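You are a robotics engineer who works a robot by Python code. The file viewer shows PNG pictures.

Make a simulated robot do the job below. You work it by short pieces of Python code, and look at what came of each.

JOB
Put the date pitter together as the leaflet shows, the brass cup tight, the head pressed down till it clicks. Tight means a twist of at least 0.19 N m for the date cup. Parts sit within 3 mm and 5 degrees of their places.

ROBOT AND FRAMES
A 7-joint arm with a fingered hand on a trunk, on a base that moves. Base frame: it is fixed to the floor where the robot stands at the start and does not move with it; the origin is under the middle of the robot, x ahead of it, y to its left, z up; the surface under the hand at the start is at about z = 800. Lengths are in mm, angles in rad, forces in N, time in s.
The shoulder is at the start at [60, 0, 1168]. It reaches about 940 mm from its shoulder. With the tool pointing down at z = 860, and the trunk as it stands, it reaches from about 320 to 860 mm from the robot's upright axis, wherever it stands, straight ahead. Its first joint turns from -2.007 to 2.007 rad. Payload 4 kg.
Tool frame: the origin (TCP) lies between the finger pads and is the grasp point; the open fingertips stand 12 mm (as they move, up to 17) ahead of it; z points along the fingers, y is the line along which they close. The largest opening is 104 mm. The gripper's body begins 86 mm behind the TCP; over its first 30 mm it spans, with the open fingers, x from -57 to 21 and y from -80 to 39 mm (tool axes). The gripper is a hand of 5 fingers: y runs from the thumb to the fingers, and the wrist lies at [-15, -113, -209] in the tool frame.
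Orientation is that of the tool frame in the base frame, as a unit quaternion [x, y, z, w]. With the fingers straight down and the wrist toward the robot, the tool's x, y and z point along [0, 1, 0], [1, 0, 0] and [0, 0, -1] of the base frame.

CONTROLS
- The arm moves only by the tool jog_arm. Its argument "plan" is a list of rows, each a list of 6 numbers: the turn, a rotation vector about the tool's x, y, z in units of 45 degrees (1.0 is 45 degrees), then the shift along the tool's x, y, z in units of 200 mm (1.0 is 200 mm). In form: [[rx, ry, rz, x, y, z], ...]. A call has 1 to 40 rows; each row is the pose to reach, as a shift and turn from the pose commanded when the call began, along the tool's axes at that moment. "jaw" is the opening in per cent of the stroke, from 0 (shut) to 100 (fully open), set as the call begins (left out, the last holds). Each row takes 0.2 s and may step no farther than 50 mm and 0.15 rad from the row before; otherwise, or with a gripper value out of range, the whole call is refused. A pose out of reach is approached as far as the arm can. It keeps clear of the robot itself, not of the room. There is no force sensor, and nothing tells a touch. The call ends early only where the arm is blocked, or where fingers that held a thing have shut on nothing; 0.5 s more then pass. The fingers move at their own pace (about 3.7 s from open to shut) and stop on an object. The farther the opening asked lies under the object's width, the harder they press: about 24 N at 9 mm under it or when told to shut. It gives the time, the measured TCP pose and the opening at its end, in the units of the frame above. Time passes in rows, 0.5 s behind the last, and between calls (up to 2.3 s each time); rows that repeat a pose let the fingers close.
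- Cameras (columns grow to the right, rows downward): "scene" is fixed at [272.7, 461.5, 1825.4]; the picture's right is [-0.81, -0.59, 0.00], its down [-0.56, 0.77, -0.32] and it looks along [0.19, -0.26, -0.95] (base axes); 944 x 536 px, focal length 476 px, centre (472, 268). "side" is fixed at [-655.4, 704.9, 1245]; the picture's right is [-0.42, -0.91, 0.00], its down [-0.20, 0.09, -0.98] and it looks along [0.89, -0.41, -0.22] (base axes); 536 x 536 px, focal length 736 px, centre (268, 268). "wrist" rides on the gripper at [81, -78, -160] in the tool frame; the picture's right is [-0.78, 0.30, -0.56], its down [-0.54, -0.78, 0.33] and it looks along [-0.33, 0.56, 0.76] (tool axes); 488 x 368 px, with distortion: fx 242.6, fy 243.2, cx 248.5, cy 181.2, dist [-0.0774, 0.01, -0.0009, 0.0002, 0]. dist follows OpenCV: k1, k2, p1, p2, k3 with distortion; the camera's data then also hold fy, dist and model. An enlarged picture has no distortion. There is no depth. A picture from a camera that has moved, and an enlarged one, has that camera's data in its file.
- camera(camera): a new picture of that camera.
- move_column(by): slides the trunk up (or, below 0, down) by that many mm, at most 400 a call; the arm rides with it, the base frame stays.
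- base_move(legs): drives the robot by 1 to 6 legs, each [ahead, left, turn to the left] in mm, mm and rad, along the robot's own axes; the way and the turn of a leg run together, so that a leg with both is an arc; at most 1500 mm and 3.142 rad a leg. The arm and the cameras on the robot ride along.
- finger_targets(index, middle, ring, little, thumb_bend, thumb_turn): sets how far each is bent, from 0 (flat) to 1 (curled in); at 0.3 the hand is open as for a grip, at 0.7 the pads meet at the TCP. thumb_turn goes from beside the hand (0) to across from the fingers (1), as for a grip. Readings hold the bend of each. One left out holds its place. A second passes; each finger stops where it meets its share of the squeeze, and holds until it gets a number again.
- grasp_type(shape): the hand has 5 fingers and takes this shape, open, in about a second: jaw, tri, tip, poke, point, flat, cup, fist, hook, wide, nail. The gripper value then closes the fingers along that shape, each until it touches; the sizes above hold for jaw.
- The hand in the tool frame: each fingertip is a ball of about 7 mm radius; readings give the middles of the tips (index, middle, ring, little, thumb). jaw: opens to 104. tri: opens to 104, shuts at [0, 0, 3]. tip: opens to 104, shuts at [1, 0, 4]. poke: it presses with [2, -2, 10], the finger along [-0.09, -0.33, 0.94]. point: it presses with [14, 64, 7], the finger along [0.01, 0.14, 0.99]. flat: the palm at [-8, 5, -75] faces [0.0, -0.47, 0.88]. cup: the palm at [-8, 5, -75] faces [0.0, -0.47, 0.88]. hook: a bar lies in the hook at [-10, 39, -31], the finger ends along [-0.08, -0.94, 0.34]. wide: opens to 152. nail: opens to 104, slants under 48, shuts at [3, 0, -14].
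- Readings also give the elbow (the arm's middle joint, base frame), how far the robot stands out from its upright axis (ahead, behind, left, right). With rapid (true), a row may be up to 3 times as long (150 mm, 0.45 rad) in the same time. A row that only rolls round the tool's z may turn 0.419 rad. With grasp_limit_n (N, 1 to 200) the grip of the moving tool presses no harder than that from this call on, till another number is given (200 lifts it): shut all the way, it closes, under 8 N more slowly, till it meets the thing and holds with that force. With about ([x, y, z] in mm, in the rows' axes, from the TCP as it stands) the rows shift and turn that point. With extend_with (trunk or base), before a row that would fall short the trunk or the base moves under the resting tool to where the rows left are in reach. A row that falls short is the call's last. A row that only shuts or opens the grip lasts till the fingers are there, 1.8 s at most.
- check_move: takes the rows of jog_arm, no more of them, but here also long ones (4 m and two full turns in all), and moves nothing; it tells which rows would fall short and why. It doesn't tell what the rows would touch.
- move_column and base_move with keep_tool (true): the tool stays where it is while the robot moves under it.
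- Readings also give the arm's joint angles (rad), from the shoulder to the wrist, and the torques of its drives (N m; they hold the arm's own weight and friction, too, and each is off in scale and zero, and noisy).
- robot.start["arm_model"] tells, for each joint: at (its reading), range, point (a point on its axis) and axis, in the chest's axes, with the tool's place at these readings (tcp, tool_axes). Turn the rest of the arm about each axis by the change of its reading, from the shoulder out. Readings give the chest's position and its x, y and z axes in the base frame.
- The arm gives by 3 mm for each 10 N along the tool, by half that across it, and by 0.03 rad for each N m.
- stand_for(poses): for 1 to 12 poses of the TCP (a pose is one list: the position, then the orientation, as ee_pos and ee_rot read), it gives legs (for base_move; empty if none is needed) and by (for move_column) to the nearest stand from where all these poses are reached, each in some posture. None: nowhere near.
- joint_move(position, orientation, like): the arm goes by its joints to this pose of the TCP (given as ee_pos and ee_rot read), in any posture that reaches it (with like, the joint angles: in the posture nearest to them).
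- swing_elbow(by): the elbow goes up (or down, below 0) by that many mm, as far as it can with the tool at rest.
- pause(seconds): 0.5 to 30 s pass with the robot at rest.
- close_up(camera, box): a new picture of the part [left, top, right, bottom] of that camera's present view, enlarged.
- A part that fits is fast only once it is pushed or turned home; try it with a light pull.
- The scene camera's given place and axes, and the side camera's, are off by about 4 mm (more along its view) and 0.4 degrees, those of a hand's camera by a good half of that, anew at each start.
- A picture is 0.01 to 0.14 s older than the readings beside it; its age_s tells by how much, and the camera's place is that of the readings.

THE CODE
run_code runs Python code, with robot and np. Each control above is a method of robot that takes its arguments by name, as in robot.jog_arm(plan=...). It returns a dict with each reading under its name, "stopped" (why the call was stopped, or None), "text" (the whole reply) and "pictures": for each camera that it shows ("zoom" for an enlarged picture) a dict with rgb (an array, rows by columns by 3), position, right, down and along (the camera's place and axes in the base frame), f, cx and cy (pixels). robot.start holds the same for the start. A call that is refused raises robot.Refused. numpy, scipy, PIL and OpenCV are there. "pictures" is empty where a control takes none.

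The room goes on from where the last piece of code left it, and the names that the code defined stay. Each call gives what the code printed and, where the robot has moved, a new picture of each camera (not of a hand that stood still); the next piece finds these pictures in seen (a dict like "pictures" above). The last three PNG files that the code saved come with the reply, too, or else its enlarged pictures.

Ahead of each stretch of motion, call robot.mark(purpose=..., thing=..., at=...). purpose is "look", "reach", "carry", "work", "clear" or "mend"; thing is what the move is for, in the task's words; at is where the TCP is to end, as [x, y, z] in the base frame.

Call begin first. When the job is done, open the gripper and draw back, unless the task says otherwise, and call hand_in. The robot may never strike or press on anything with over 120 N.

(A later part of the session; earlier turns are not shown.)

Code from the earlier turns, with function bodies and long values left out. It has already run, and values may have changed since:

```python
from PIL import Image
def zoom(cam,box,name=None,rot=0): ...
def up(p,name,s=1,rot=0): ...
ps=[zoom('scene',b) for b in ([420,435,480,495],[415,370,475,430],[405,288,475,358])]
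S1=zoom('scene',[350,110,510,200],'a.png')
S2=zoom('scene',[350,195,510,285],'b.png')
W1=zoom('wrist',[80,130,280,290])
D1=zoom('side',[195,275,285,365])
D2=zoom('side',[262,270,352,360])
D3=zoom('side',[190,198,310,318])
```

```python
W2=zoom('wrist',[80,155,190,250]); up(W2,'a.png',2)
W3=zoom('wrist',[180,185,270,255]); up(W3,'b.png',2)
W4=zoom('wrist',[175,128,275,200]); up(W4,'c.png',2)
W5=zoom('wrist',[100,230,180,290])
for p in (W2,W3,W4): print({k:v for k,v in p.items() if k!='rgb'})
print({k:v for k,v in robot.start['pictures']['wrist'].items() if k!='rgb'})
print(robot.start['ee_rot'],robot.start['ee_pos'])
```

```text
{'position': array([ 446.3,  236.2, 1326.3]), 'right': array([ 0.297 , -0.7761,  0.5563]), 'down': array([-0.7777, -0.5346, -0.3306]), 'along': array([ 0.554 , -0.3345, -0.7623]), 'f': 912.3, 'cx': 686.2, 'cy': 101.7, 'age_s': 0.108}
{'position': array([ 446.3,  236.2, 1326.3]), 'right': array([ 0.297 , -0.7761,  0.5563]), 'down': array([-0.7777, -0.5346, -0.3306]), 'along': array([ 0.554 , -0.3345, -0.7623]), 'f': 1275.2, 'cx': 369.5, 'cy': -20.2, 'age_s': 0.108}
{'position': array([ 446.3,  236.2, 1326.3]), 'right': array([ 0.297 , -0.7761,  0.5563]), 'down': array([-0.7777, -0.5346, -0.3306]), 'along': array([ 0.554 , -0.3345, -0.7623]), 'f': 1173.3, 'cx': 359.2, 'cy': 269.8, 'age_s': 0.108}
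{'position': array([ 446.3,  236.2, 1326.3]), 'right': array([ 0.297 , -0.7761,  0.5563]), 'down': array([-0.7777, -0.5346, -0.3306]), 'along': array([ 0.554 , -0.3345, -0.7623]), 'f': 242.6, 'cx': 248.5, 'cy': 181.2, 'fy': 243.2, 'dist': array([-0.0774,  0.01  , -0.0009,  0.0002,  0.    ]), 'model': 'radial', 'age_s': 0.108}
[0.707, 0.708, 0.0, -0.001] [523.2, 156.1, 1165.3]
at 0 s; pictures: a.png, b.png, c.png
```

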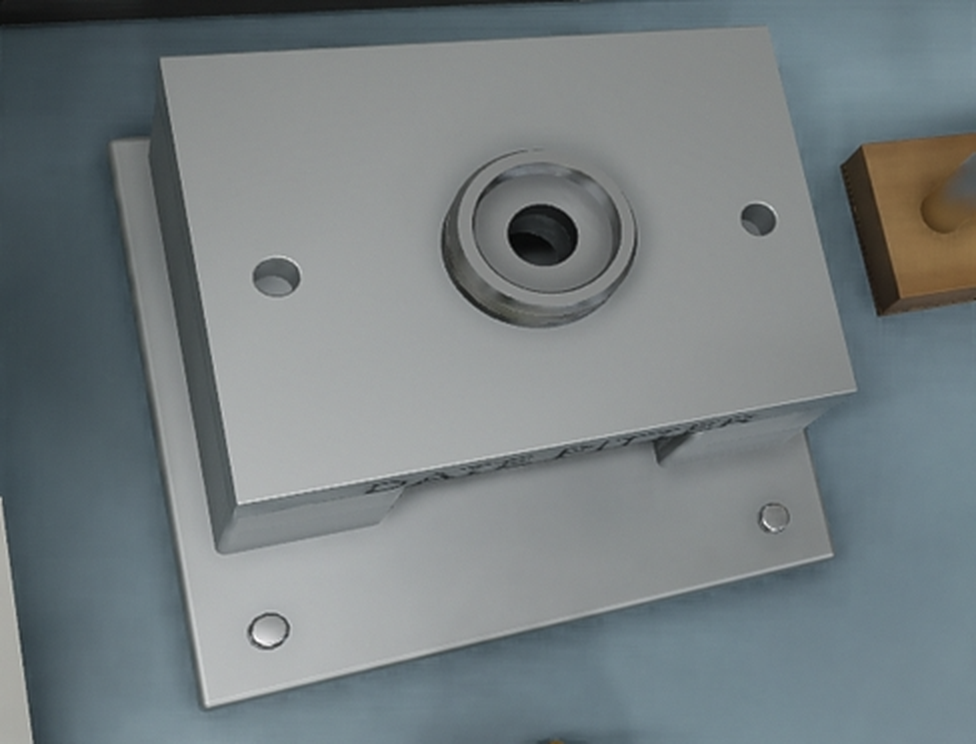

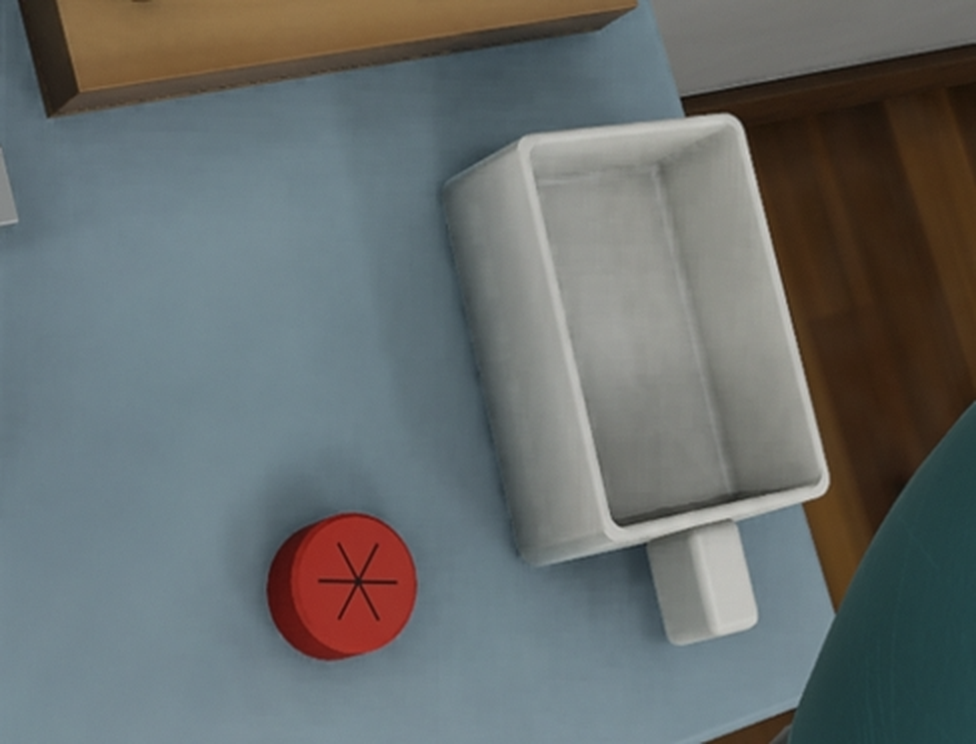

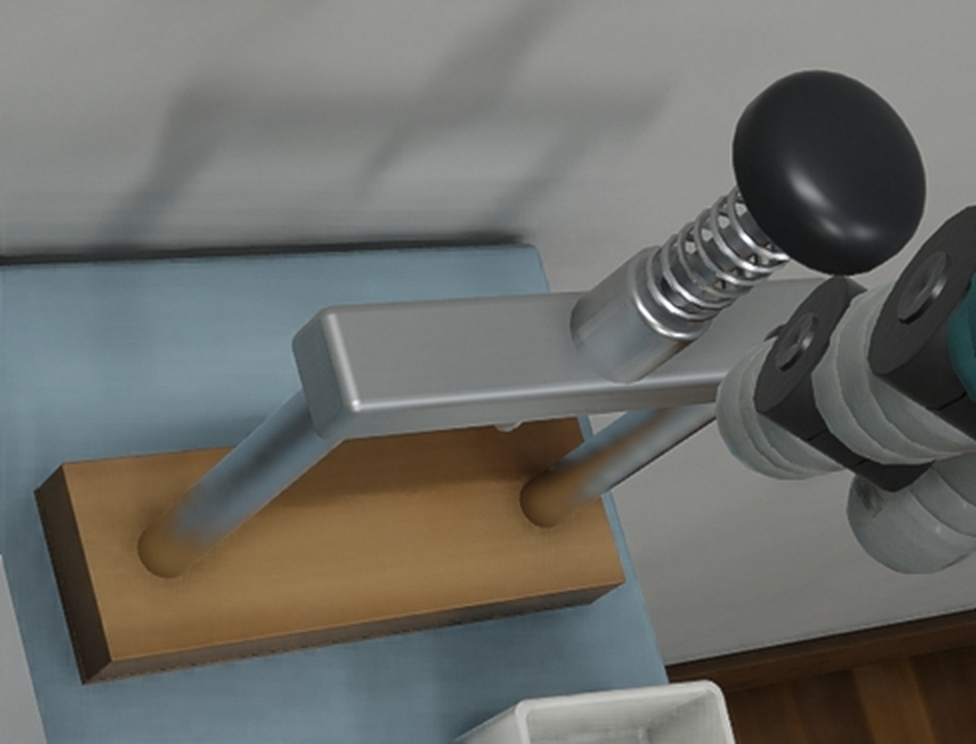

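```python
from scipy.spatial.transform import Rotation as Rot, Slerp
from scipy.optimize import least_squares
np.set_printoptions(precision=2,suppress=True,linewidth=150)
def Rcam(p):
    M=np.array([p['right'],p['down'],p['along']]).T
    u,s,vt=np.linalg.svd(M); return u@vt
for p in (S1,S2): p['cam']='scene'
for p in (D1,D2,D3): p['cam']='side'
for p in (W1,W2,W3,W4,W5): p['cam']='wrist'
corr={c:np.zeros(6) for c in ('scene','side','wrist')}
def campose(p,cr=None):
    c=(cr or corr)[p['cam']]; R=Rcam(p)
    return R@Rot.from_rotvec(c[:3]).as_matrix(), p['position']+R@c[3:]
def proj(p,X,cr=None):
    R,t=campose(p,cr); q=(np.asarray(X,float)-t)@R
    return q[...,:2]/q[...,2:]*p['f']+[p['cx'],p['cy']]
def ray(p,uv,s=1):
    R,t=campose(p); d=R@np.array([(uv[0]/s-p['cx'])/p['f'],(uv[1]/s-p['cy'])/p['f'],1]); return t,d/np.linalg.norm(d)
def onz(p,uv,z,s=1):
    t,d=ray(p,uv,s); return t+d*(z-t[2])/d[2]
def tri(obs):
    A=np.zeros((3,3));b=np.zeros(3)
    for p,uv,s in obs:
        t,d=ray(p,uv,s); M=np.eye(3)-np.outer(d,d); A+=M;b+=M@t
    return np.linalg.solve(A,b)
OBS={
'BR':[(W2,(768,27),2),(S2,(149,101),1)],
'FR':[(W2,(857,390),2),(S2,(425,79),1),(D1,(649,238),2)],
'FL':[(W2,(238,504),2),(S2,(448,427),1),(D1,(251,458),2)],
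'hL':[(W2,(276.5,276),2),(S2,(308.5,399.5),1)],
'hR':[(W2,(758.5,219),2),(S2,(295,125),1),(D1,(338,227),2)],
'bL':[(W2,(269.5,630),2),(S2,(513,452.5),1),(D1,(404,838),2)],
'bR':[(W2,(775,517),2),(S2,(491,158),1),(D1,(741,613),2)],
'red':[(W3,(358.5,582),2),(S1,(625.5,453),1),(D2,(475,550.5),2)],
'cup':[(W1,(339,611),2),(S2,(681,285),1),(D2,(146.5,616),2)],
'wFL':[(W4,(108,661),2),(S2,(347,48),1)],
'wFR':[(W4,(624,581),2),(S1,(326,228),1),(D1,(916,237),2)],
'wBL':[(W4,(64,464),2),(S2,(221,58),1)],
'knob':[(W4,(829,172),2),(S1,(186,94),1),(D3,(507,98),2)],
}
def BA(OBS,extra=None):
    global corr
    names=list(OBS); cams=['scene','side','wrist']
    x0=np.concatenate([corr[c] for c in cams]+[tri(OBS[n]) for n in names])
    def unpack(x): return {c:x[6*i:6*i+6] for i,c in enumerate(cams)},{n:x[18+3*i:21+3*i] for i,n in enumerate(names)}
    def f(x):
        cr,P=unpack(x); r=[]
        for n in names:
            for p,uv,s in OBS[n]:
                d=np.linalg.norm(P[n]-p['position'])
                r+=list((proj(p,P[n],cr)-np.array(uv)/s)*d/p['f']/0.35)
        for c,k in zip(cams,(1,1,.55)):
            r+=list(cr[c][:3]/(0.005*k))+list(cr[c][3:]/(np.array([3,3,5])*k))
        for a,b in (('FR','FL'),('FR','BR'),('hL','hR'),('hL','FL'),('bL','bR'),('wFL','wFR'),('wFL','wBL')):
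            r.append((P[a][2]-P[b][2])/0.3)
        if extra: r+=list(extra(cr,P))
        return np.array(r)
    s=least_squares(f,x0,x_scale='jac'); corr,P=unpack(s.x)
    print('cost',s.cost,len(s.fun),np.abs(s.fun).max())
    for c in cams: print(c,np.degrees(corr[c][:3]),corr[c][3:])
    return P
for n in OBS: print(n,tri(OBS[n]))
P=BA(OBS)
for n in P: print(n,P[n])
print(np.linalg.norm(P['hL']-P['hR']),np.linalg.norm(P['FL']-P['FR']),np.linalg.norm(P['BR']-P['FR']))
for a,b in (('hL','hR'),('FL','FR'),('bL','bR'),('wFL','wFR')):
    d=P[a]-P[b]; print(np.degrees(np.arctan2(d[1],d[0]))-90)
```

```text
BR [706.45 222.83 881.73]
FR [633.73 152.76 871.67]
FL [541.9  257.18 871.81]
hL [583.43 279.79 889.57]
hR [660.98 196.7  872.08]
bL [532.22 237.57 811.64]
bR [613.92 145.13 811.62]
red [623.98  41.74 816.48]
cup [511.58 156.95 851.4 ]
wFL [673.9  152.56 849.51]
wFR [784.89  33.81 821.54]
wBL [716.56 180.72 836.35]
knob [ 752.53  106.89 1023.47]
cost 16.27977126498765 95 1.8804609332832698
scene [-0.22  0.09 -0.04] [-0.13  1.4  -8.87]
side [-0.03 -0.06  0.05] [-0.98  0.9   5.9 ]
wrist [ 0.   -0.01 -0.05] [0.23 0.64 0.74]
BR [710.48 222.81 870.42]
FR [632.58 154.43 870.47]
FL [540.51 258.93 870.47]
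hL [587.5  280.57 870.56]
hR [660.03 198.36 870.61]
bL [530.5  239.5  810.74]
bR [612.42 147.   810.78]
red [622.33  43.81 816.11]
cup [510.02 158.77 850.48]
wFL [684.4  147.18 821.16]
wFR [783.37  35.92 821.06]
wBL [722.14 179.33 821.17]
knob [ 752.65  107.98 1021.62]
109.62896830257381 139.27299091265562 103.64891553186365
41.418046056585496
41.38262117371531
41.531061649131715
41.65512059379219
at 0 s; pictures: none, as the robot has not moved
```

```python
ANG=np.radians(41.43)
RT=Rot.from_euler('z',ANG).as_matrix()
OT=(P['hL']+P['hR'])/2; OT[2]=0
print(OT)
def toT(X): return (np.asarray(X,float)-OT)@RT
def fromT(X): return np.asarray(X,float)@RT.T+OT
for n in P: print(n,toT(P[n]))
def onplane(p,uv,ax,val,s=1):
    t,d=ray(p,uv,s); t=toT(t); d=d@RT; return t+d*(val-t[ax])/d[ax]
print('table BR corner',toT(onz(W4,(533,244),800,2)),toT(onz(S1,(72,237),800)))
print('table front',toT(onz(S2,(775,0),800)),toT(onz(S2,(832,535),800)),toT(onz(D2,(1040,483),800,2)))
print('wood bottom',onplane(D1,(916,337),0,-15,2))
print('slot: R bottom',onplane(D1,(555,653),0,-50,2),'R top',onplane(D1,(553,373),0,-50,2),'L top',onplane(D1,(358,487),0,-50,2))
print('slot wrist',onplane(W2,(660,466),2,808,2),onplane(W2,(380,523),2,808,2),onplane(W2,(218,555),2,808,2))
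print('plate',onplane(W2,(205,708),2,808,2),onplane(W2,(833,556),2,808,2),onplane(W2,(112,140),2,808,2))
# drawer
for n,o in {'dBL':[(W3,(518,136),2),(D2,(150,285),2),(S1,(402,320),1)],'dBR':[(W3,(739,113),2),(D2,(305,206),2),(S1,(404,183),1)],'dFR':[(W3,(831,492),2),(D2,(765,265),2)],'dFL':[(W3,(610,545),2),(D2,(620,352),2),(S1,(636,318),1)],
 'knobtopL':[(W3,(712,636),2),(D2,(805,360),2)],'knobtopR':[(W3,(759,625),2),(D2,(838,338),2)]}.items(): print(n,toT(tri(o)))
print('leaflet',toT(tri([(S2,(66,370),1),(robot.start['pictures']['side']|{'cam':'side'},(156,205),1)])), toT(onz(D1,(467,1000),803,2)),toT(onz(W1,(31,613),803,2)))
```

```text
[623.77 239.47   0.  ]
BR [ 53.99 -69.86 870.42]
FR [-49.65 -69.59 870.47]
FL [-49.54  69.68 870.47]
hL [  0.01  54.81 870.56]
hR [ -0.01 -54.81 870.61]
bL [-69.91  61.74 810.74]
bR [-69.69 -61.82 810.78]
red [-130.54 -145.75  816.11]
cup [-138.68   14.77  850.48]
wFL [ -15.6  -109.31  821.16]
wFR [ -15.02 -258.23  821.06]
wBL [  33.96 -110.18  821.17]
knob [   9.63 -183.87 1021.62]
table BR corner [  94.56 -277.36  800.  ] [  94.24 -277.4   800.  ]
table front [-189.42 -126.32  800.  ] [-188.61  102.56  800.  ] [-189.09 -277.1   800.  ]
wood bottom [ -15.   -258.51  801.49]
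slot: R bottom [-50.   -32.1  810.14] R top [-50.   -32.35 857.21] L top [-50.    36.37 856.82]
slot wrist [-48.81 -35.25 808.  ] [-49.19  34.21 808.  ] [-49.15  69.22 808.  ]
plate [-84.15  76.83 808.  ] [-84.13 -76.42 808.  ] [ 58.98  76.4  808.  ]
dBL [ -45.79 -200.92  840.22]
dBR [ -50.11 -264.06  840.49]
dFR [-142.84 -257.16  840.74]
dFL [-138.98 -193.63  840.12]
knobtopL [-164.85 -216.88  835.66]
knobtopR [-166.23 -229.64  836.52]
leaflet [  45.22  108.95 1065.47] [-101.27  103.14  803.  ] [-104.98  109.63  803.  ]
at 0 s; pictures: none, as the robot has not moved
```

```python
def Rpsi(psi,tx=0,ty=0):
    a=np.radians(psi); y=np.array([np.cos(a),np.sin(a),0]); z=np.array([0,0,-1.]); x=np.cross(y,z)
    return Rot.from_matrix(RT@np.array([x,y,z]).T)*Rot.from_rotvec(np.radians([tx,ty,0]))
cmd=[np.array(robot.start['ee_pos'],float),Rot.from_quat([1,1,0,0])]
LOG=[]
def rows_for(poses):
    p0,R0=cmd
    return [list(map(float,np.r_[(R0.inv()*R).as_rotvec()/(np.pi/4),R0.inv().apply(p-p0)/200])) for p,R in poses]
def path(wps,step=40,astep=0.13,blend=25,ease=True):
    # wps: list of (pos in base, Rot); rounded corners, eased ends
    pts=[(cmd[0],cmd[1])]+[(np.asarray(p,float),R) for p,R in wps]
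    L=[max(np.linalg.norm(b[0]-a[0]),(a[1].inv()*b[1]).magnitude()*step/astep,1e-6) for a,b in zip(pts,pts[1:])]
    S=np.r_[0,np.cumsum(L)]; sl=Slerp(S,Rot.concatenate([q[1] for q in pts])); PP=np.array([q[0] for q in pts])
    lin=lambda s:np.array([np.interp(s,S,PP[:,k]) for k in range(3)])
    def pos(s):
        for i in range(1,len(S)-1):
            b=min(blend,L[i-1]/2,L[i]/2)
            if abs(s-S[i])<b:
                t=(s-S[i]+b)/(2*b); return (1-t)**2*lin(S[i]-b)+2*t*(1-t)*PP[i]+t*t*lin(S[i]+b)
        return lin(s)
    n=1
    while True:
        w=np.array([min(1,(i+1)/2.5,(n-i)/3.5) for i in range(n)]) if ease else np.ones(n)
        if w.sum()*step>=S[-1]-1e-6: break
        n+=1
    ss=np.minimum(np.cumsum(w)/w.sum()*S[-1],S[-1])
    return [(pos(s),sl(s)) for s in ss]
def show(r):
    Rm=Rot.from_quat(r['ee_rot'])
    print('t',r['time'],'stopped',r['stopped'],'| T pos',toT(r['ee_pos']),'cmd',toT(cmd[0]),'rot err(T,deg)',np.degrees((Rm*cmd[1].inv()).as_rotvec())@RT,'w',r['grip_width'])
    print('  tips',r['fingertips'],'bend',r['bend']); print('  q',r['joint angles'],'tau',r['joint torques'])
def run(poses,**kw):
    global last
    r=robot.jog_arm(plan=rows_for(poses),**kw); cmd[0],cmd[1]=poses[-1]; last=r
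    LOG.append((cmd[0].copy(),cmd[1],{k:v for k,v in r.items() if k!='pictures'})); show(r)
    if r['stopped']: print(r['text'])
    return r
def W(u,v,z,psi,tx=0,ty=0): return (fromT([u,v,z]),Rpsi(psi,tx,ty))
def mark(purpose,thing,w): robot.mark(purpose=purpose,thing=thing,at=[float(round(x,1)) for x in w[0]])
def check(wps): print(robot.check_move(plan=rows_for(wps))['text'])
check([W(-139,15,900,-90),W(-139,15,841,-90),W(-148,115,841,-90),W(-148,115,900,-90),W(-115,-227,900,-94),W(-115,-227,830,-94),W(-120,0,840,-90),W(-75,0,840,-90)])
check([W(0,0,960,-30),W(0,0,910,-30),W(0,0,910,10),W(0,0,910,50),W(0,0,910,70),W(0,0,910,90)])
# dims
def width(p,a,b,X,s=2): 
    R,t=campose(p); return abs(a-b)/s*((X-t)@R[:,2])/p['f']
print('cup top dia',width(D2,19,274,P['cup']),'ring',width(S2,613,751,P['cup']-[0,0,30],1),'red',width(D2,387,565,P['red']),'knob',width(D3,422,593,P['knob']))
print('cup ring top',onplane(D2,(146,853),1,14.8+23.5,2),'neck',onplane(D2,(146,817),1,14.8+17,2),'bottom',onplane(D2,(146,981),1,14.8+23.5,2),'red bottom',onplane(D2,(475,660),1,-145.75-(-14),2))
```

```text
every row is in reach
fingertips at the last pose, as now bent (base frame): [[610.0, 149.0, 838.0], [598.0, 137.0, 837.0], [585.0, 125.0, 841.0], [572.0, 117.0, 860.0], [528.0, 232.0, 839.0]]
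every row is in reach
fingertips at the last pose, as now bent (base frame): [[580.0, 277.0, 908.0], [592.0, 289.0, 907.0], [605.0, 301.0, 911.0], [618.0, 309.0, 930.0], [662.0, 194.0, 909.0]]
cup top dia 38.86170313752871 ring 53.201850435416624 red 30.251122832737412 knob 39.88346281090846
cup ring top [-149.26   38.3   821.27] neck [-146.44   31.8   824.59] bottom [-149.27   38.3   801.01] red bottom [-136.1  -131.75  801.38]
at 0 s; pictures: scene, wrist, side
```

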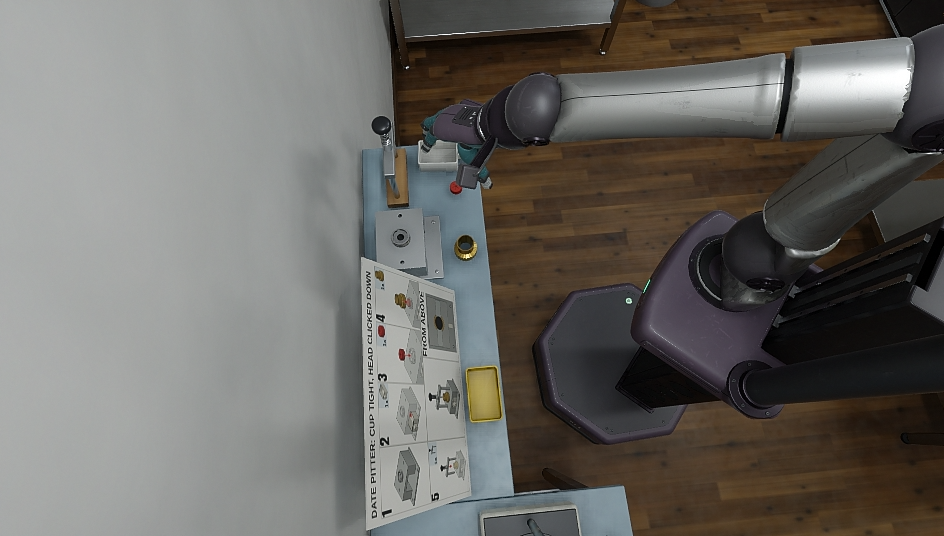

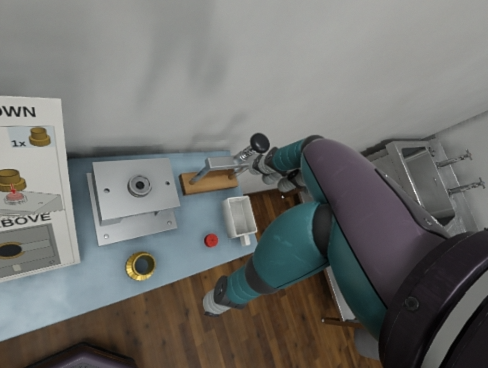

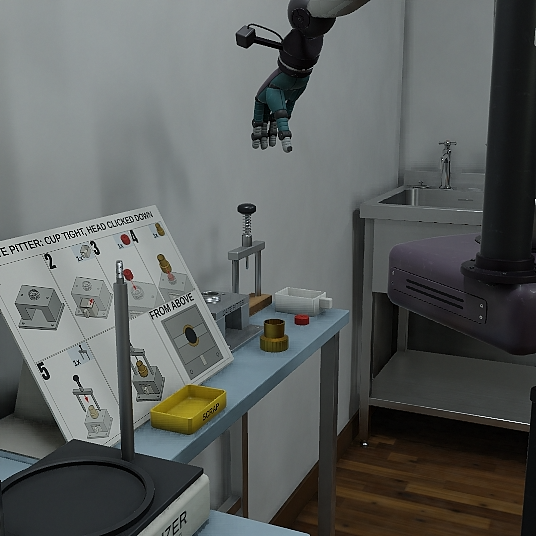

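```python
mark('reach','brass cup',W(-138.7,14.8,841,-90))
r=robot.grasp_type(shape='tri'); show(r)
r=run(path([W(-138.7,14.8,885,-90)]),jaw=62)
def wz(box,name=None,s=2,cam='wrist'):
    p=zoom(cam,[float(b) for b in box]); p['cam']=cam
    if name: up(p,name,s)
    return p
def look(cam,XT,half,name=None,s=2,base=None):
    # enlarged picture round a point of the bench frame; half = half height in mm
    p=dict(base or robot.camera(camera=cam)['pictures'][cam]); p['cam']=cam
    X=fromT(XT); R,t=campose(p); q=(X-t)@R; xy=q[:2]/q[2]; k=1
    if cam=='wrist':
        r2=xy@xy; k=1-0.0774*r2+0.01*r2*r2
    c=xy*k*p['f']+[p['cx'],p['cy']]; h=half/q[2]*p['f']; H,Wd=p['rgb'].shape[:2]; w=h*Wd/H
    box=[max(0,c[0]-w),max(0,c[1]-h),min(Wd,c[0]+w),min(H,c[1]+h)]
    return wz([round(b) for b in box],name,s,cam)
A1=look('wrist',[-20,0,860],75,'a.png')
A2=look('wrist',[-130,10,840],60,'b.png')
A3=look('side',[-138,15,880],90,'c.png')
```

```text
t 0.9 stopped None | T pos [-130.67    4.53 1166.1 ] cmd [-130.56    4.04 1165.3 ] rot err(T,deg) [-0.01  0.11  0.08] w 102.0
  tips [[8.7, 57.7, 3.4], [-8.8, 58.6, 4.0], [-25.1, -7.6, -49.9], [-36.0, -9.3, -55.4], [-0.3, -59.3, 1.6]] bend [0.31, 0.3, 0.92, 0.92, 0.3, 0.97]
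  q [-0.426, 0.155, -0.051, 1.82, -0.394, 0.593, 0.642] tau [0.71, -10.59, -0.31, -7.56, -0.15, -0.93, 0.06]
t 4.0 stopped None | T pos [-140.12   13.01  886.9 ] cmd [-138.7   14.8  885. ] rot err(T,deg) [ 0.08  0.21 -0.1 ] w 64.4
  tips [[8.5, 39.0, 4.8], [-10.2, 38.8, 4.0], [-25.3, -6.9, -55.7], [-35.8, -7.8, -60.6], [-0.5, -39.8, 3.0]] bend [0.45, 0.45, 0.95, 0.96, 0.45, 0.99]
  q [-0.86, 0.878, -0.374, 1.798, -0.723, 0.555, 2.105] tau [0.41, -17.37, -2.63, -3.39, -0.21, 0.43, 0.05]
at 4 s; pictures: scene, wrist, side, a.png, b.png, c.png
```

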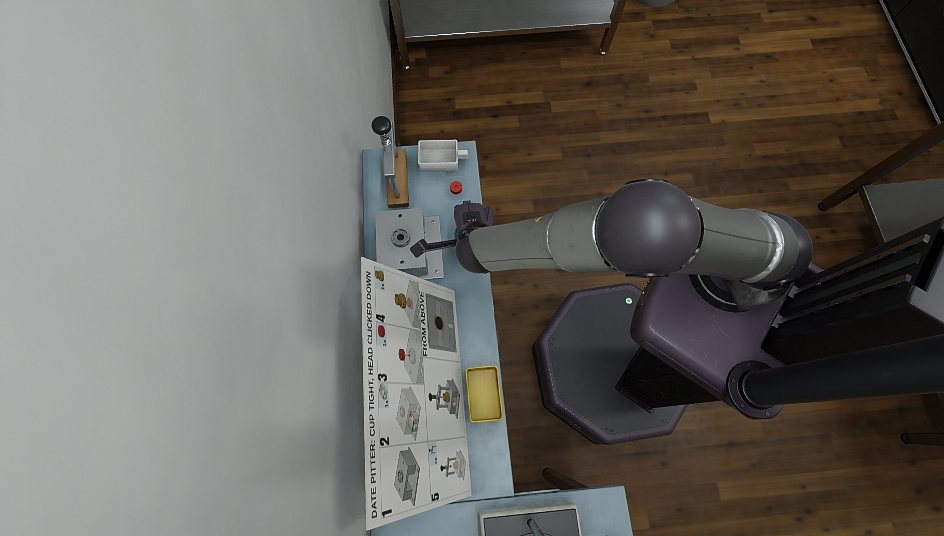

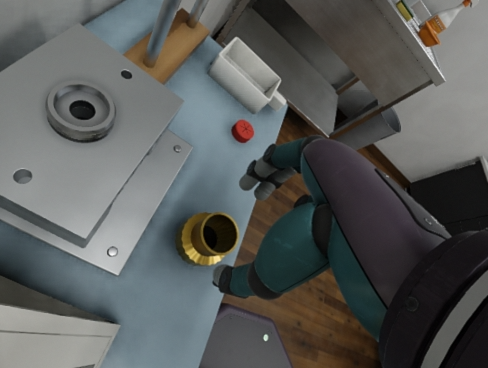

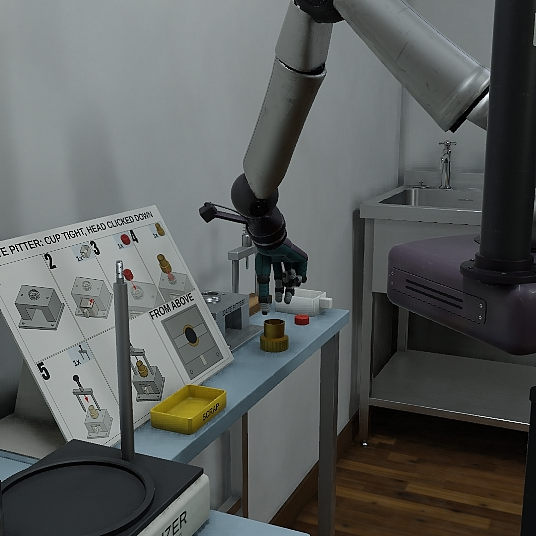

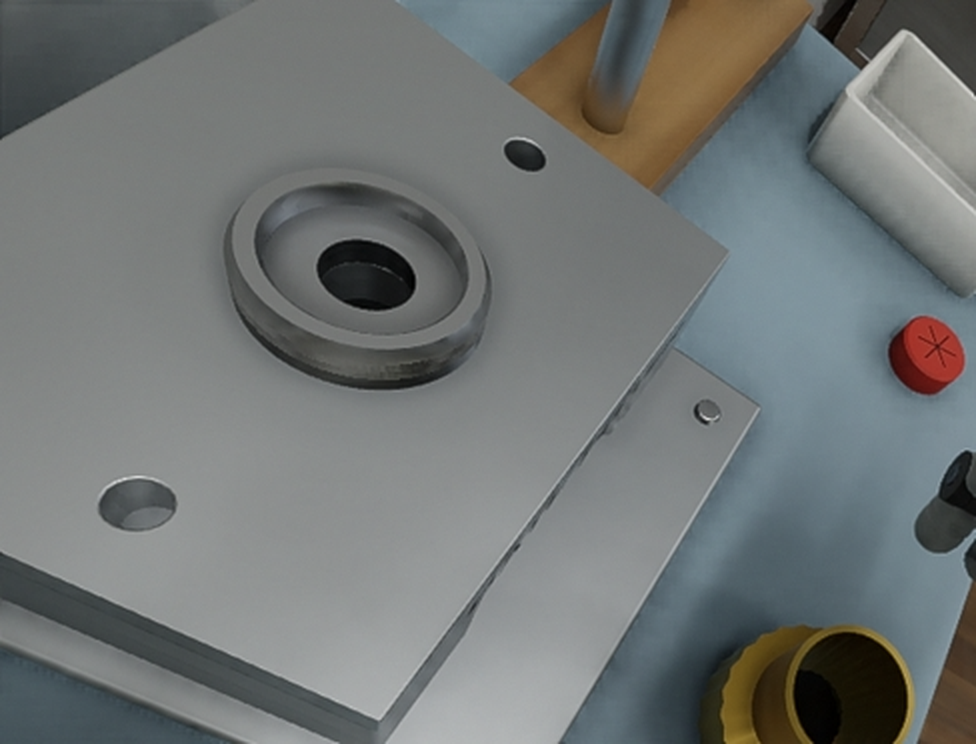

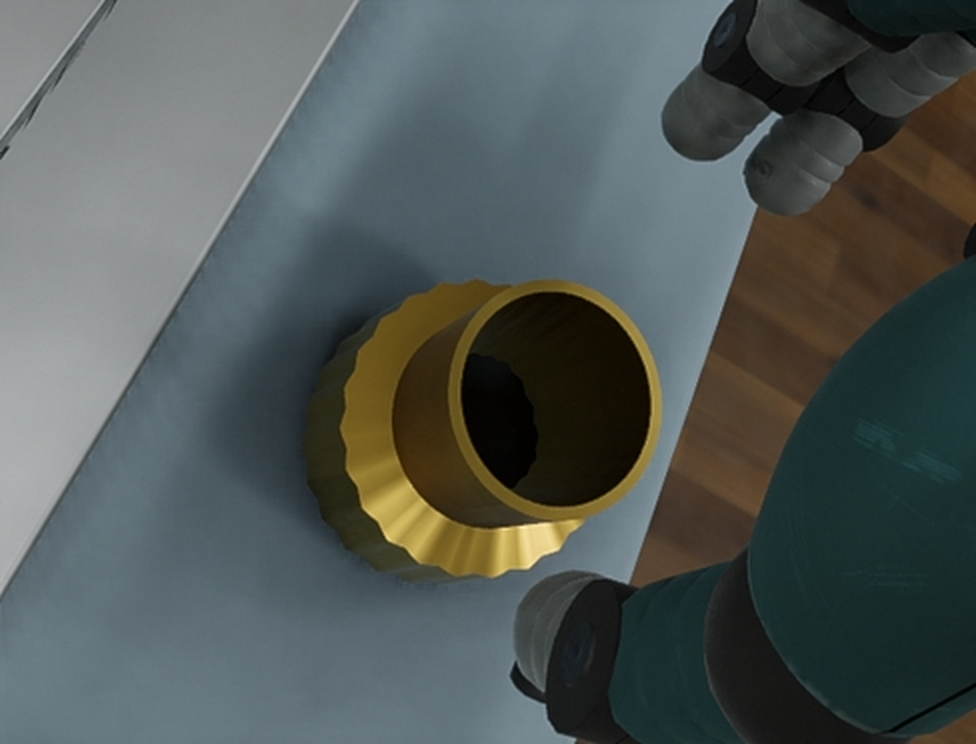

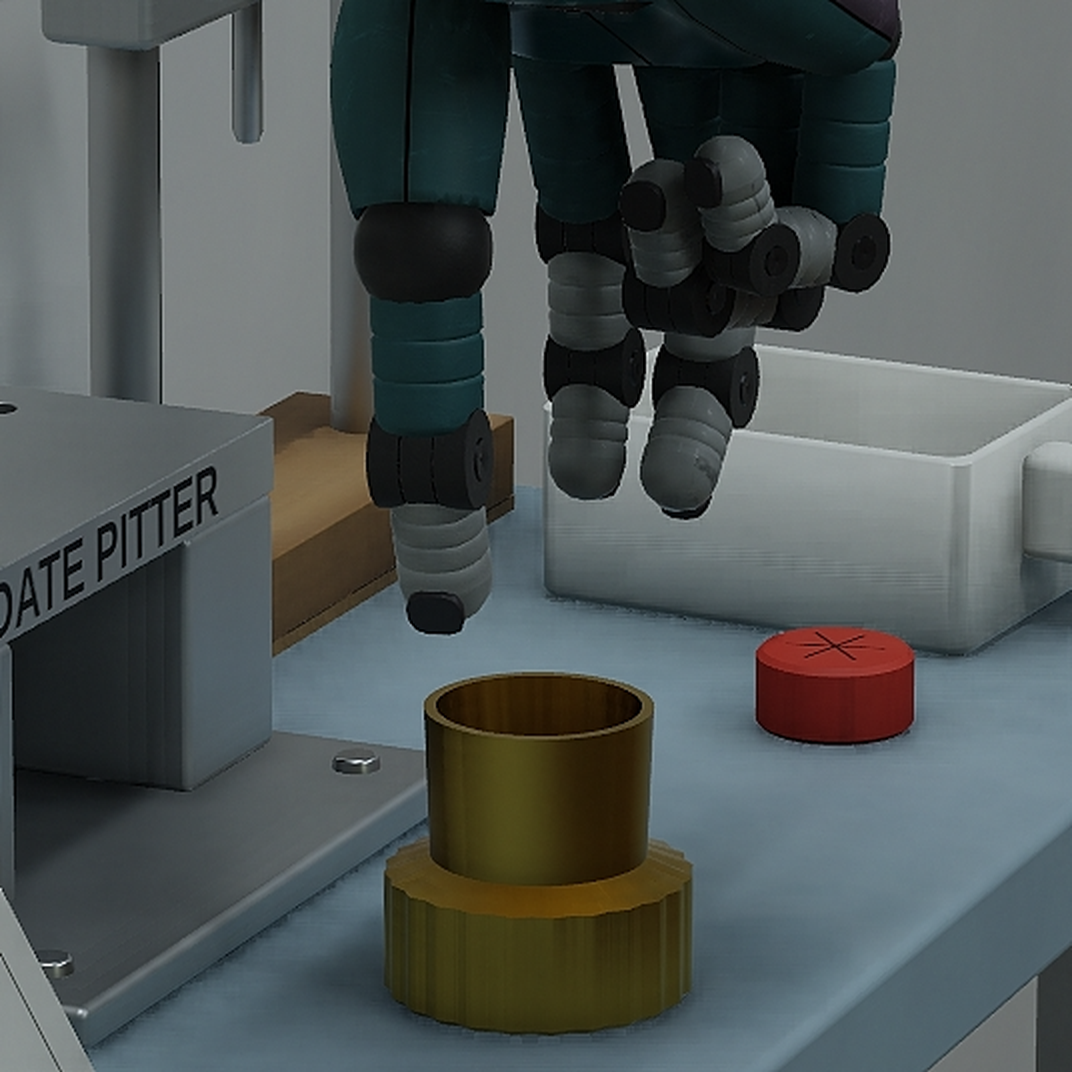

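```python
vcorr={}
for p in (W1,W2,W3,W4,W5): p['view']='v0'
for p in (A1,A2): p['view']='v1'
def campose(p,cr=None):
    cr=cr or corr
    c=cr[p['cam']]; R=Rcam(p)
    R2,t=R@Rot.from_rotvec(c[:3]).as_matrix(), p['position']+R@c[3:]
    v=cr.get(p.get('view'))
    if v is not None:
        tcp=t+R@TCPinCam; dR=Rot.from_rotvec(v[:3]).as_matrix()
        R2,t=dR@R2,tcp+dR@(t-tcp)+v[3:]
    return R2,t
TCPinCam=(np.array(robot.start['ee_pos'])-W1['position'])@Rcam(W1)
def BA(OBS,extra=None):
    global corr
    names=list(OBS); views=sorted({p['view'] for o in OBS.values() for p,_,_ in o if 'view' in p}); cams=['scene','side','wrist']+views; n0=6*len(cams)
    x0=np.concatenate([corr.get(c,np.zeros(6)) for c in cams]+[tri(OBS[n]) for n in names])
    def unpack(x): return {c:x[6*i:6*i+6] for i,c in enumerate(cams)},{n:x[n0+3*i:n0+3+3*i] for i,n in enumerate(names)}
    def f(x):
        cr,P=unpack(x); r=[]; cache={}
        for n in names:
            for p,uv,s in OBS[n]:
                if id(p) not in cache: cache[id(p)]=campose(p,cr)
                R,t=cache[id(p)]; q=(P[n]-t)@R
                e=q[:2]/q[2]*p['f']+[p['cx'],p['cy']]-np.array(uv)/s
                r+=list(e/np.hypot(0.5,0.12*p['f']/q[2]))
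        for c,k in zip(cams,(1,1,.55)):
            r+=list(cr[c][:3]/(0.005*k))+list(cr[c][3:]/(np.array([3,3,6])*k))
        for c in views: r+=list(cr[c][:3]/0.0015)+list(cr[c][3:]/0.5)
        for a,b in (('FR','FL'),('FR','BR'),('hL','hR'),('hL','FL'),('bL','bR'),('wFL','wFR'),('wFL','wBL')):
            r.append((P[a][2]-P[b][2])/0.15)
        if extra: r+=list(extra(cr,P))
        return np.array(r)
    s=least_squares(f,x0,x_scale='jac'); corr,P=unpack(s.x)
    print('cost',s.cost,len(s.fun),np.abs(s.fun).max())
    for c in cams: print(c,np.degrees(corr[c][:3]),corr[c][3:])
    return P
for n,uv in {'FR':(729,251),'FL':(379,721),'hL':(137.5,503),'hR':(525,154.5),'bR':(709,410),'red':(937.5,346),'wFR':(813,10)}.items(): OBS[n].append((A1,uv,2))
OBS['cup'].append((A2,(555,400),2))
P=BA(OBS)
for n in P: print(n,toT(P[n]))
r=robot.camera(camera='wrist'); print(r['text'])
S3=look('scene',[-105,-228,825],50,'a.png',1)
A4=look('wrist',[-105,-228,825],75,'b.png'); A4['view']='v1'
A5=look('wrist',[0,0,880],30,'c.png'); A5['view']='v1'
```

```text
cost 34.45391345657074 123 2.8840588798520472
scene [-0.2   0.07 -0.09] [-0.53  0.54 -8.81]
side [-0.03 -0.05  0.01] [-1.35  0.73 10.96]
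wrist [ 0.02  0.02 -0.06] [0.55 0.29 2.06]
v0 [-0.01 -0.03  0.  ] [0.01 0.05 0.16]
v1 [0.02 0.02 0.01] [-0.08 -0.09 -0.18]
BR [ 54.76 -71.15 870.3 ]
FR [-48.88 -70.96 870.32]
FL [-49.01  68.33 870.33]
hL [  0.57  53.42 870.37]
hR [  0.66 -56.2  870.41]
bL [-69.38  60.33 810.78]
bR [-69.   -63.22 810.82]
red [-129.72 -147.13  816.2 ]
cup [-138.31   13.74  850.61]
wFL [ -14.93 -110.9   820.77]
wFR [ -14.18 -259.79  820.73]
wBL [  34.73 -111.66  820.78]
knob [  10.57 -185.63 1020.94]
taken
at 4 s; pictures: a.png, b.png, c.png
```

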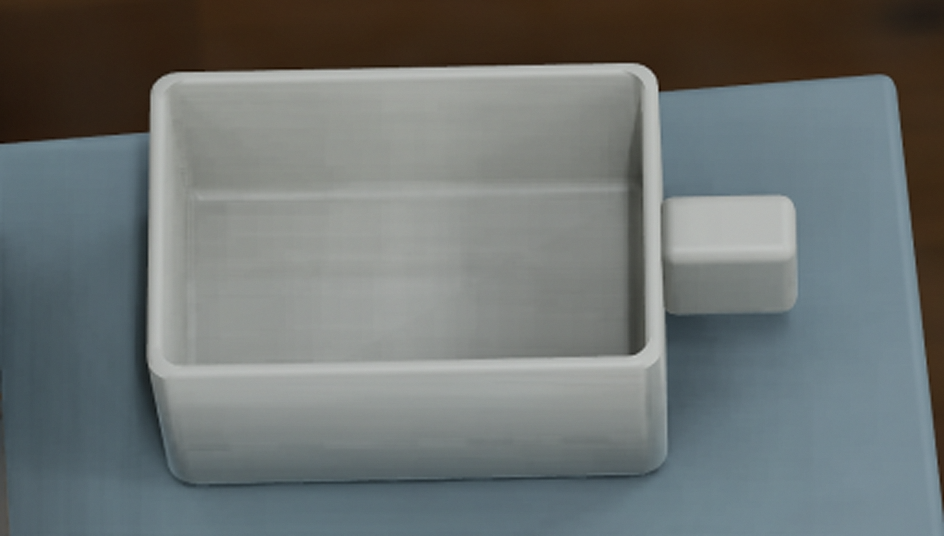

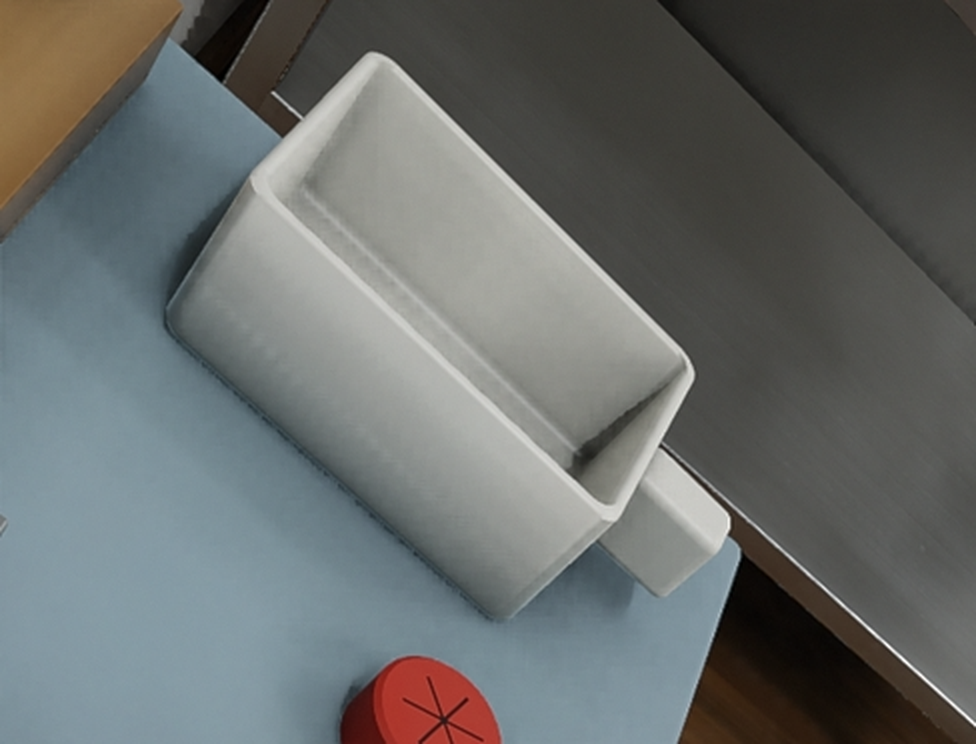

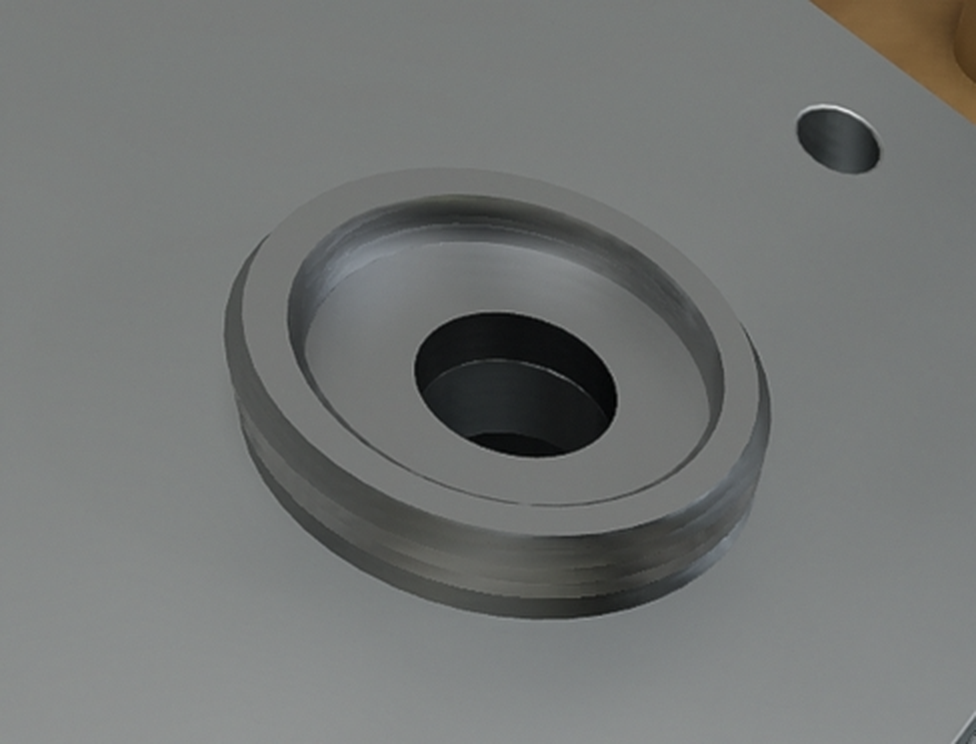

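```python
def tcp_of(p): return toT(p['position']+Rcam(p)@TCPinCam)
print(tcp_of(A1),tcp_of(A5))
cmd[0]=cmd[0]+RT@np.array([-1.0,-1.0,1.4])
r=run(path([W(-137.7,14.0,842,-90)],step=25))
r=run([tuple(cmd)]*2,jaw=24,grasp_limit_n=16)
B1=look('wrist',[-138,14,840],50,'a.png'); B2=look('side',[-138,15,850],60,'b.png'); print(tcp_of(B1))
```

```text
[-138.82   14.55  886.84] [-138.82   14.55  886.84]
t 5.3 stopped None | T pos [-138.89   14.86  841.4 ] cmd [-137.7   14.   842. ] rot err(T,deg) [ 0.08  0.21 -0.1 ] w 64.4
  tips [[8.5, 39.0, 4.8], [-10.2, 38.8, 4.0], [-25.3, -6.9, -55.7], [-35.8, -7.8, -60.6], [-0.5, -39.8, 3.0]] bend [0.45, 0.45, 0.95, 0.96, 0.45, 0.99]
  q [-0.869, 1.002, -0.38, 1.756, -0.737, 0.494, 2.18] tau [0.27, -17.41, -3.17, -3.27, -0.13, 0.25, 0.03]
t 7.1 stopped None | T pos [-138.82   14.79  840.9 ] cmd [-137.7   14.   842. ] rot err(T,deg) [ 0.08  0.21 -0.1 ] w 30.2
  tips [[8.8, 21.8, 4.5], [-9.1, 22.1, 4.2], [-24.3, -7.4, -63.1], [-35.5, -7.7, -69.3], [0.5, -23.5, 3.4]] bend [0.6, 0.59, 1.0, 1.0, 0.57, 1.0]
  q [-0.871, 1.004, -0.382, 1.756, -0.737, 0.494, 2.18] tau [0.8, -18.43, -3.28, -3.21, -0.28, 0.42, 0.08]
[-138.37   14.92  841.31]
at 7 s; pictures: scene, wrist, side, a.png, b.png
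```

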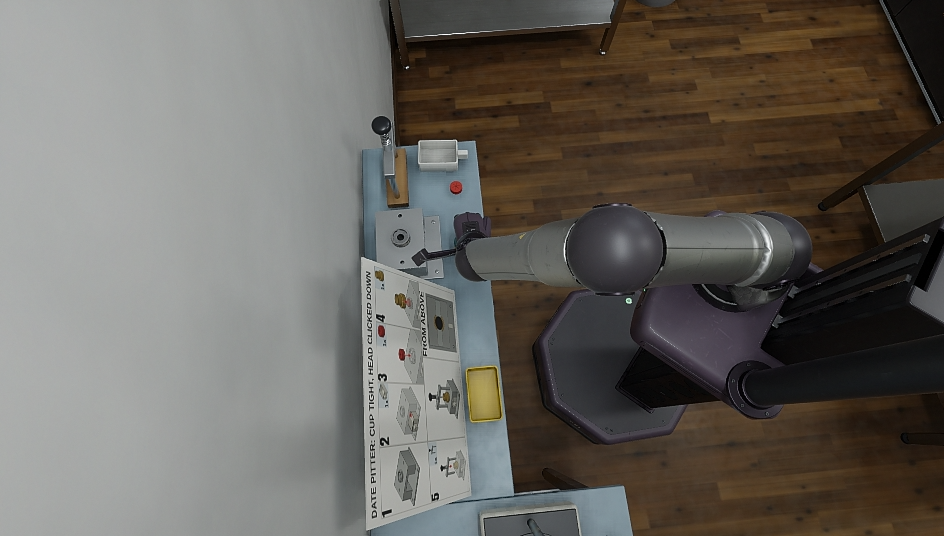

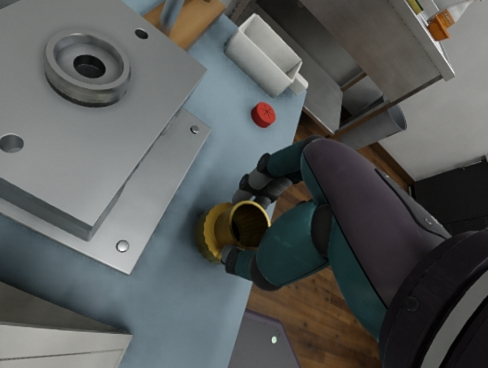

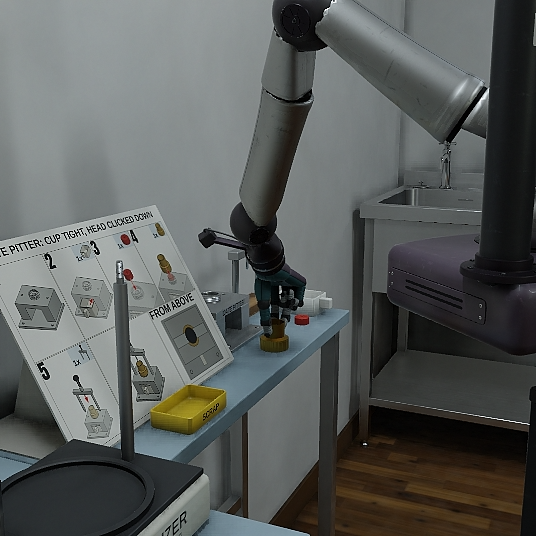

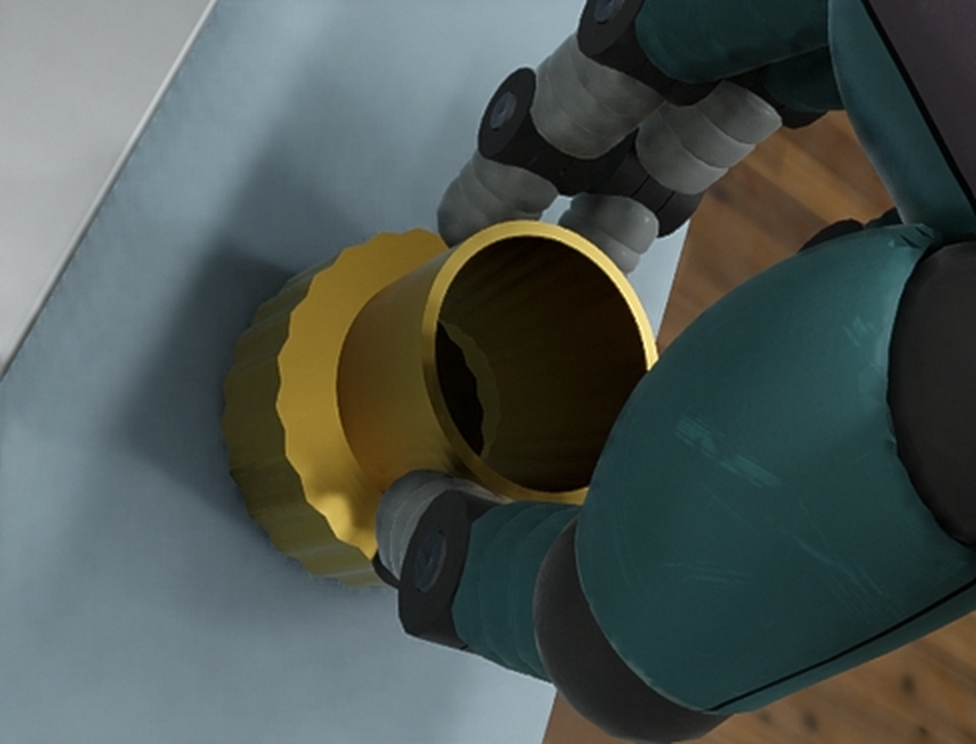

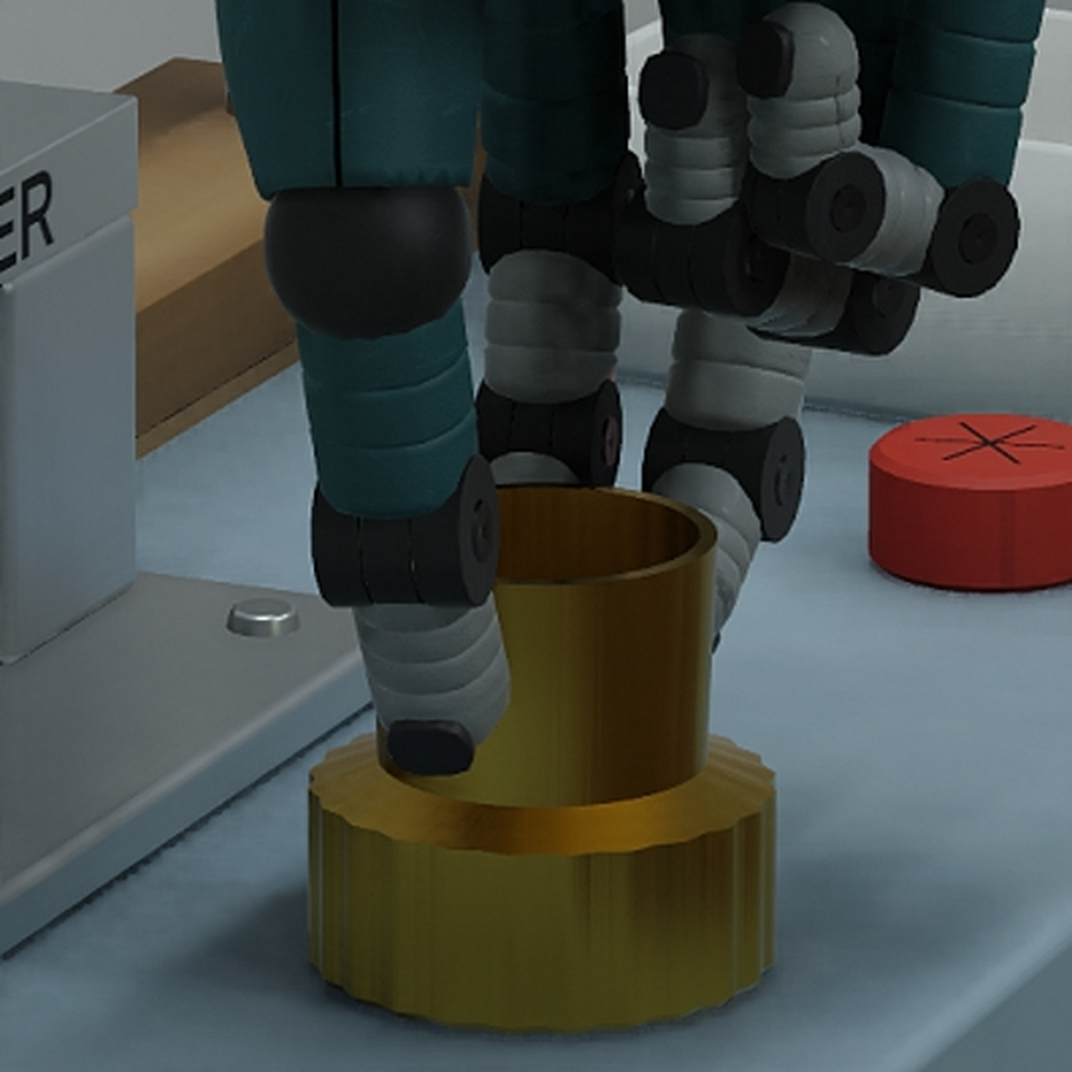

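```python
B0=look('wrist',[-20,0,860],75); B0['view']='v2'
mark('carry','brass cup',W(-147,120,842,-90))
r=run(path([W(-137.7,14,860,-90),W(-147,120,860,-90),W(-147,120,842,-90)],step=22,blend=14))
B1=look('wrist',[-147,120,830],50,'a.png'); B2=look('side',[-147,120,840],60,'b.png'); print(tcp_of(B1))
```

```text
t 9.5 stopped None | T pos [-147.65  121.15  842.3 ] cmd [-147.  120.  842.] rot err(T,deg) [ 0.08  0.21 -0.1 ] w 29.8
  tips [[8.3, 19.8, 3.5], [-9.1, 22.1, 4.2], [-25.1, -4.1, -65.9], [-37.3, -6.5, -71.3], [0.5, -23.5, 3.4]] bend [0.6, 0.59, 1.0, 1.0, 0.57, 1.0]
  q [-1.077, 0.972, -0.318, 1.801, -0.681, 0.62, 2.332] tau [1.12, -18.35, -2.72, -3.08, -0.23, 0.62, 0.05]
[-146.48  122.47  841.55]
at 10 s; pictures: scene, wrist, side, a.png, b.png
```

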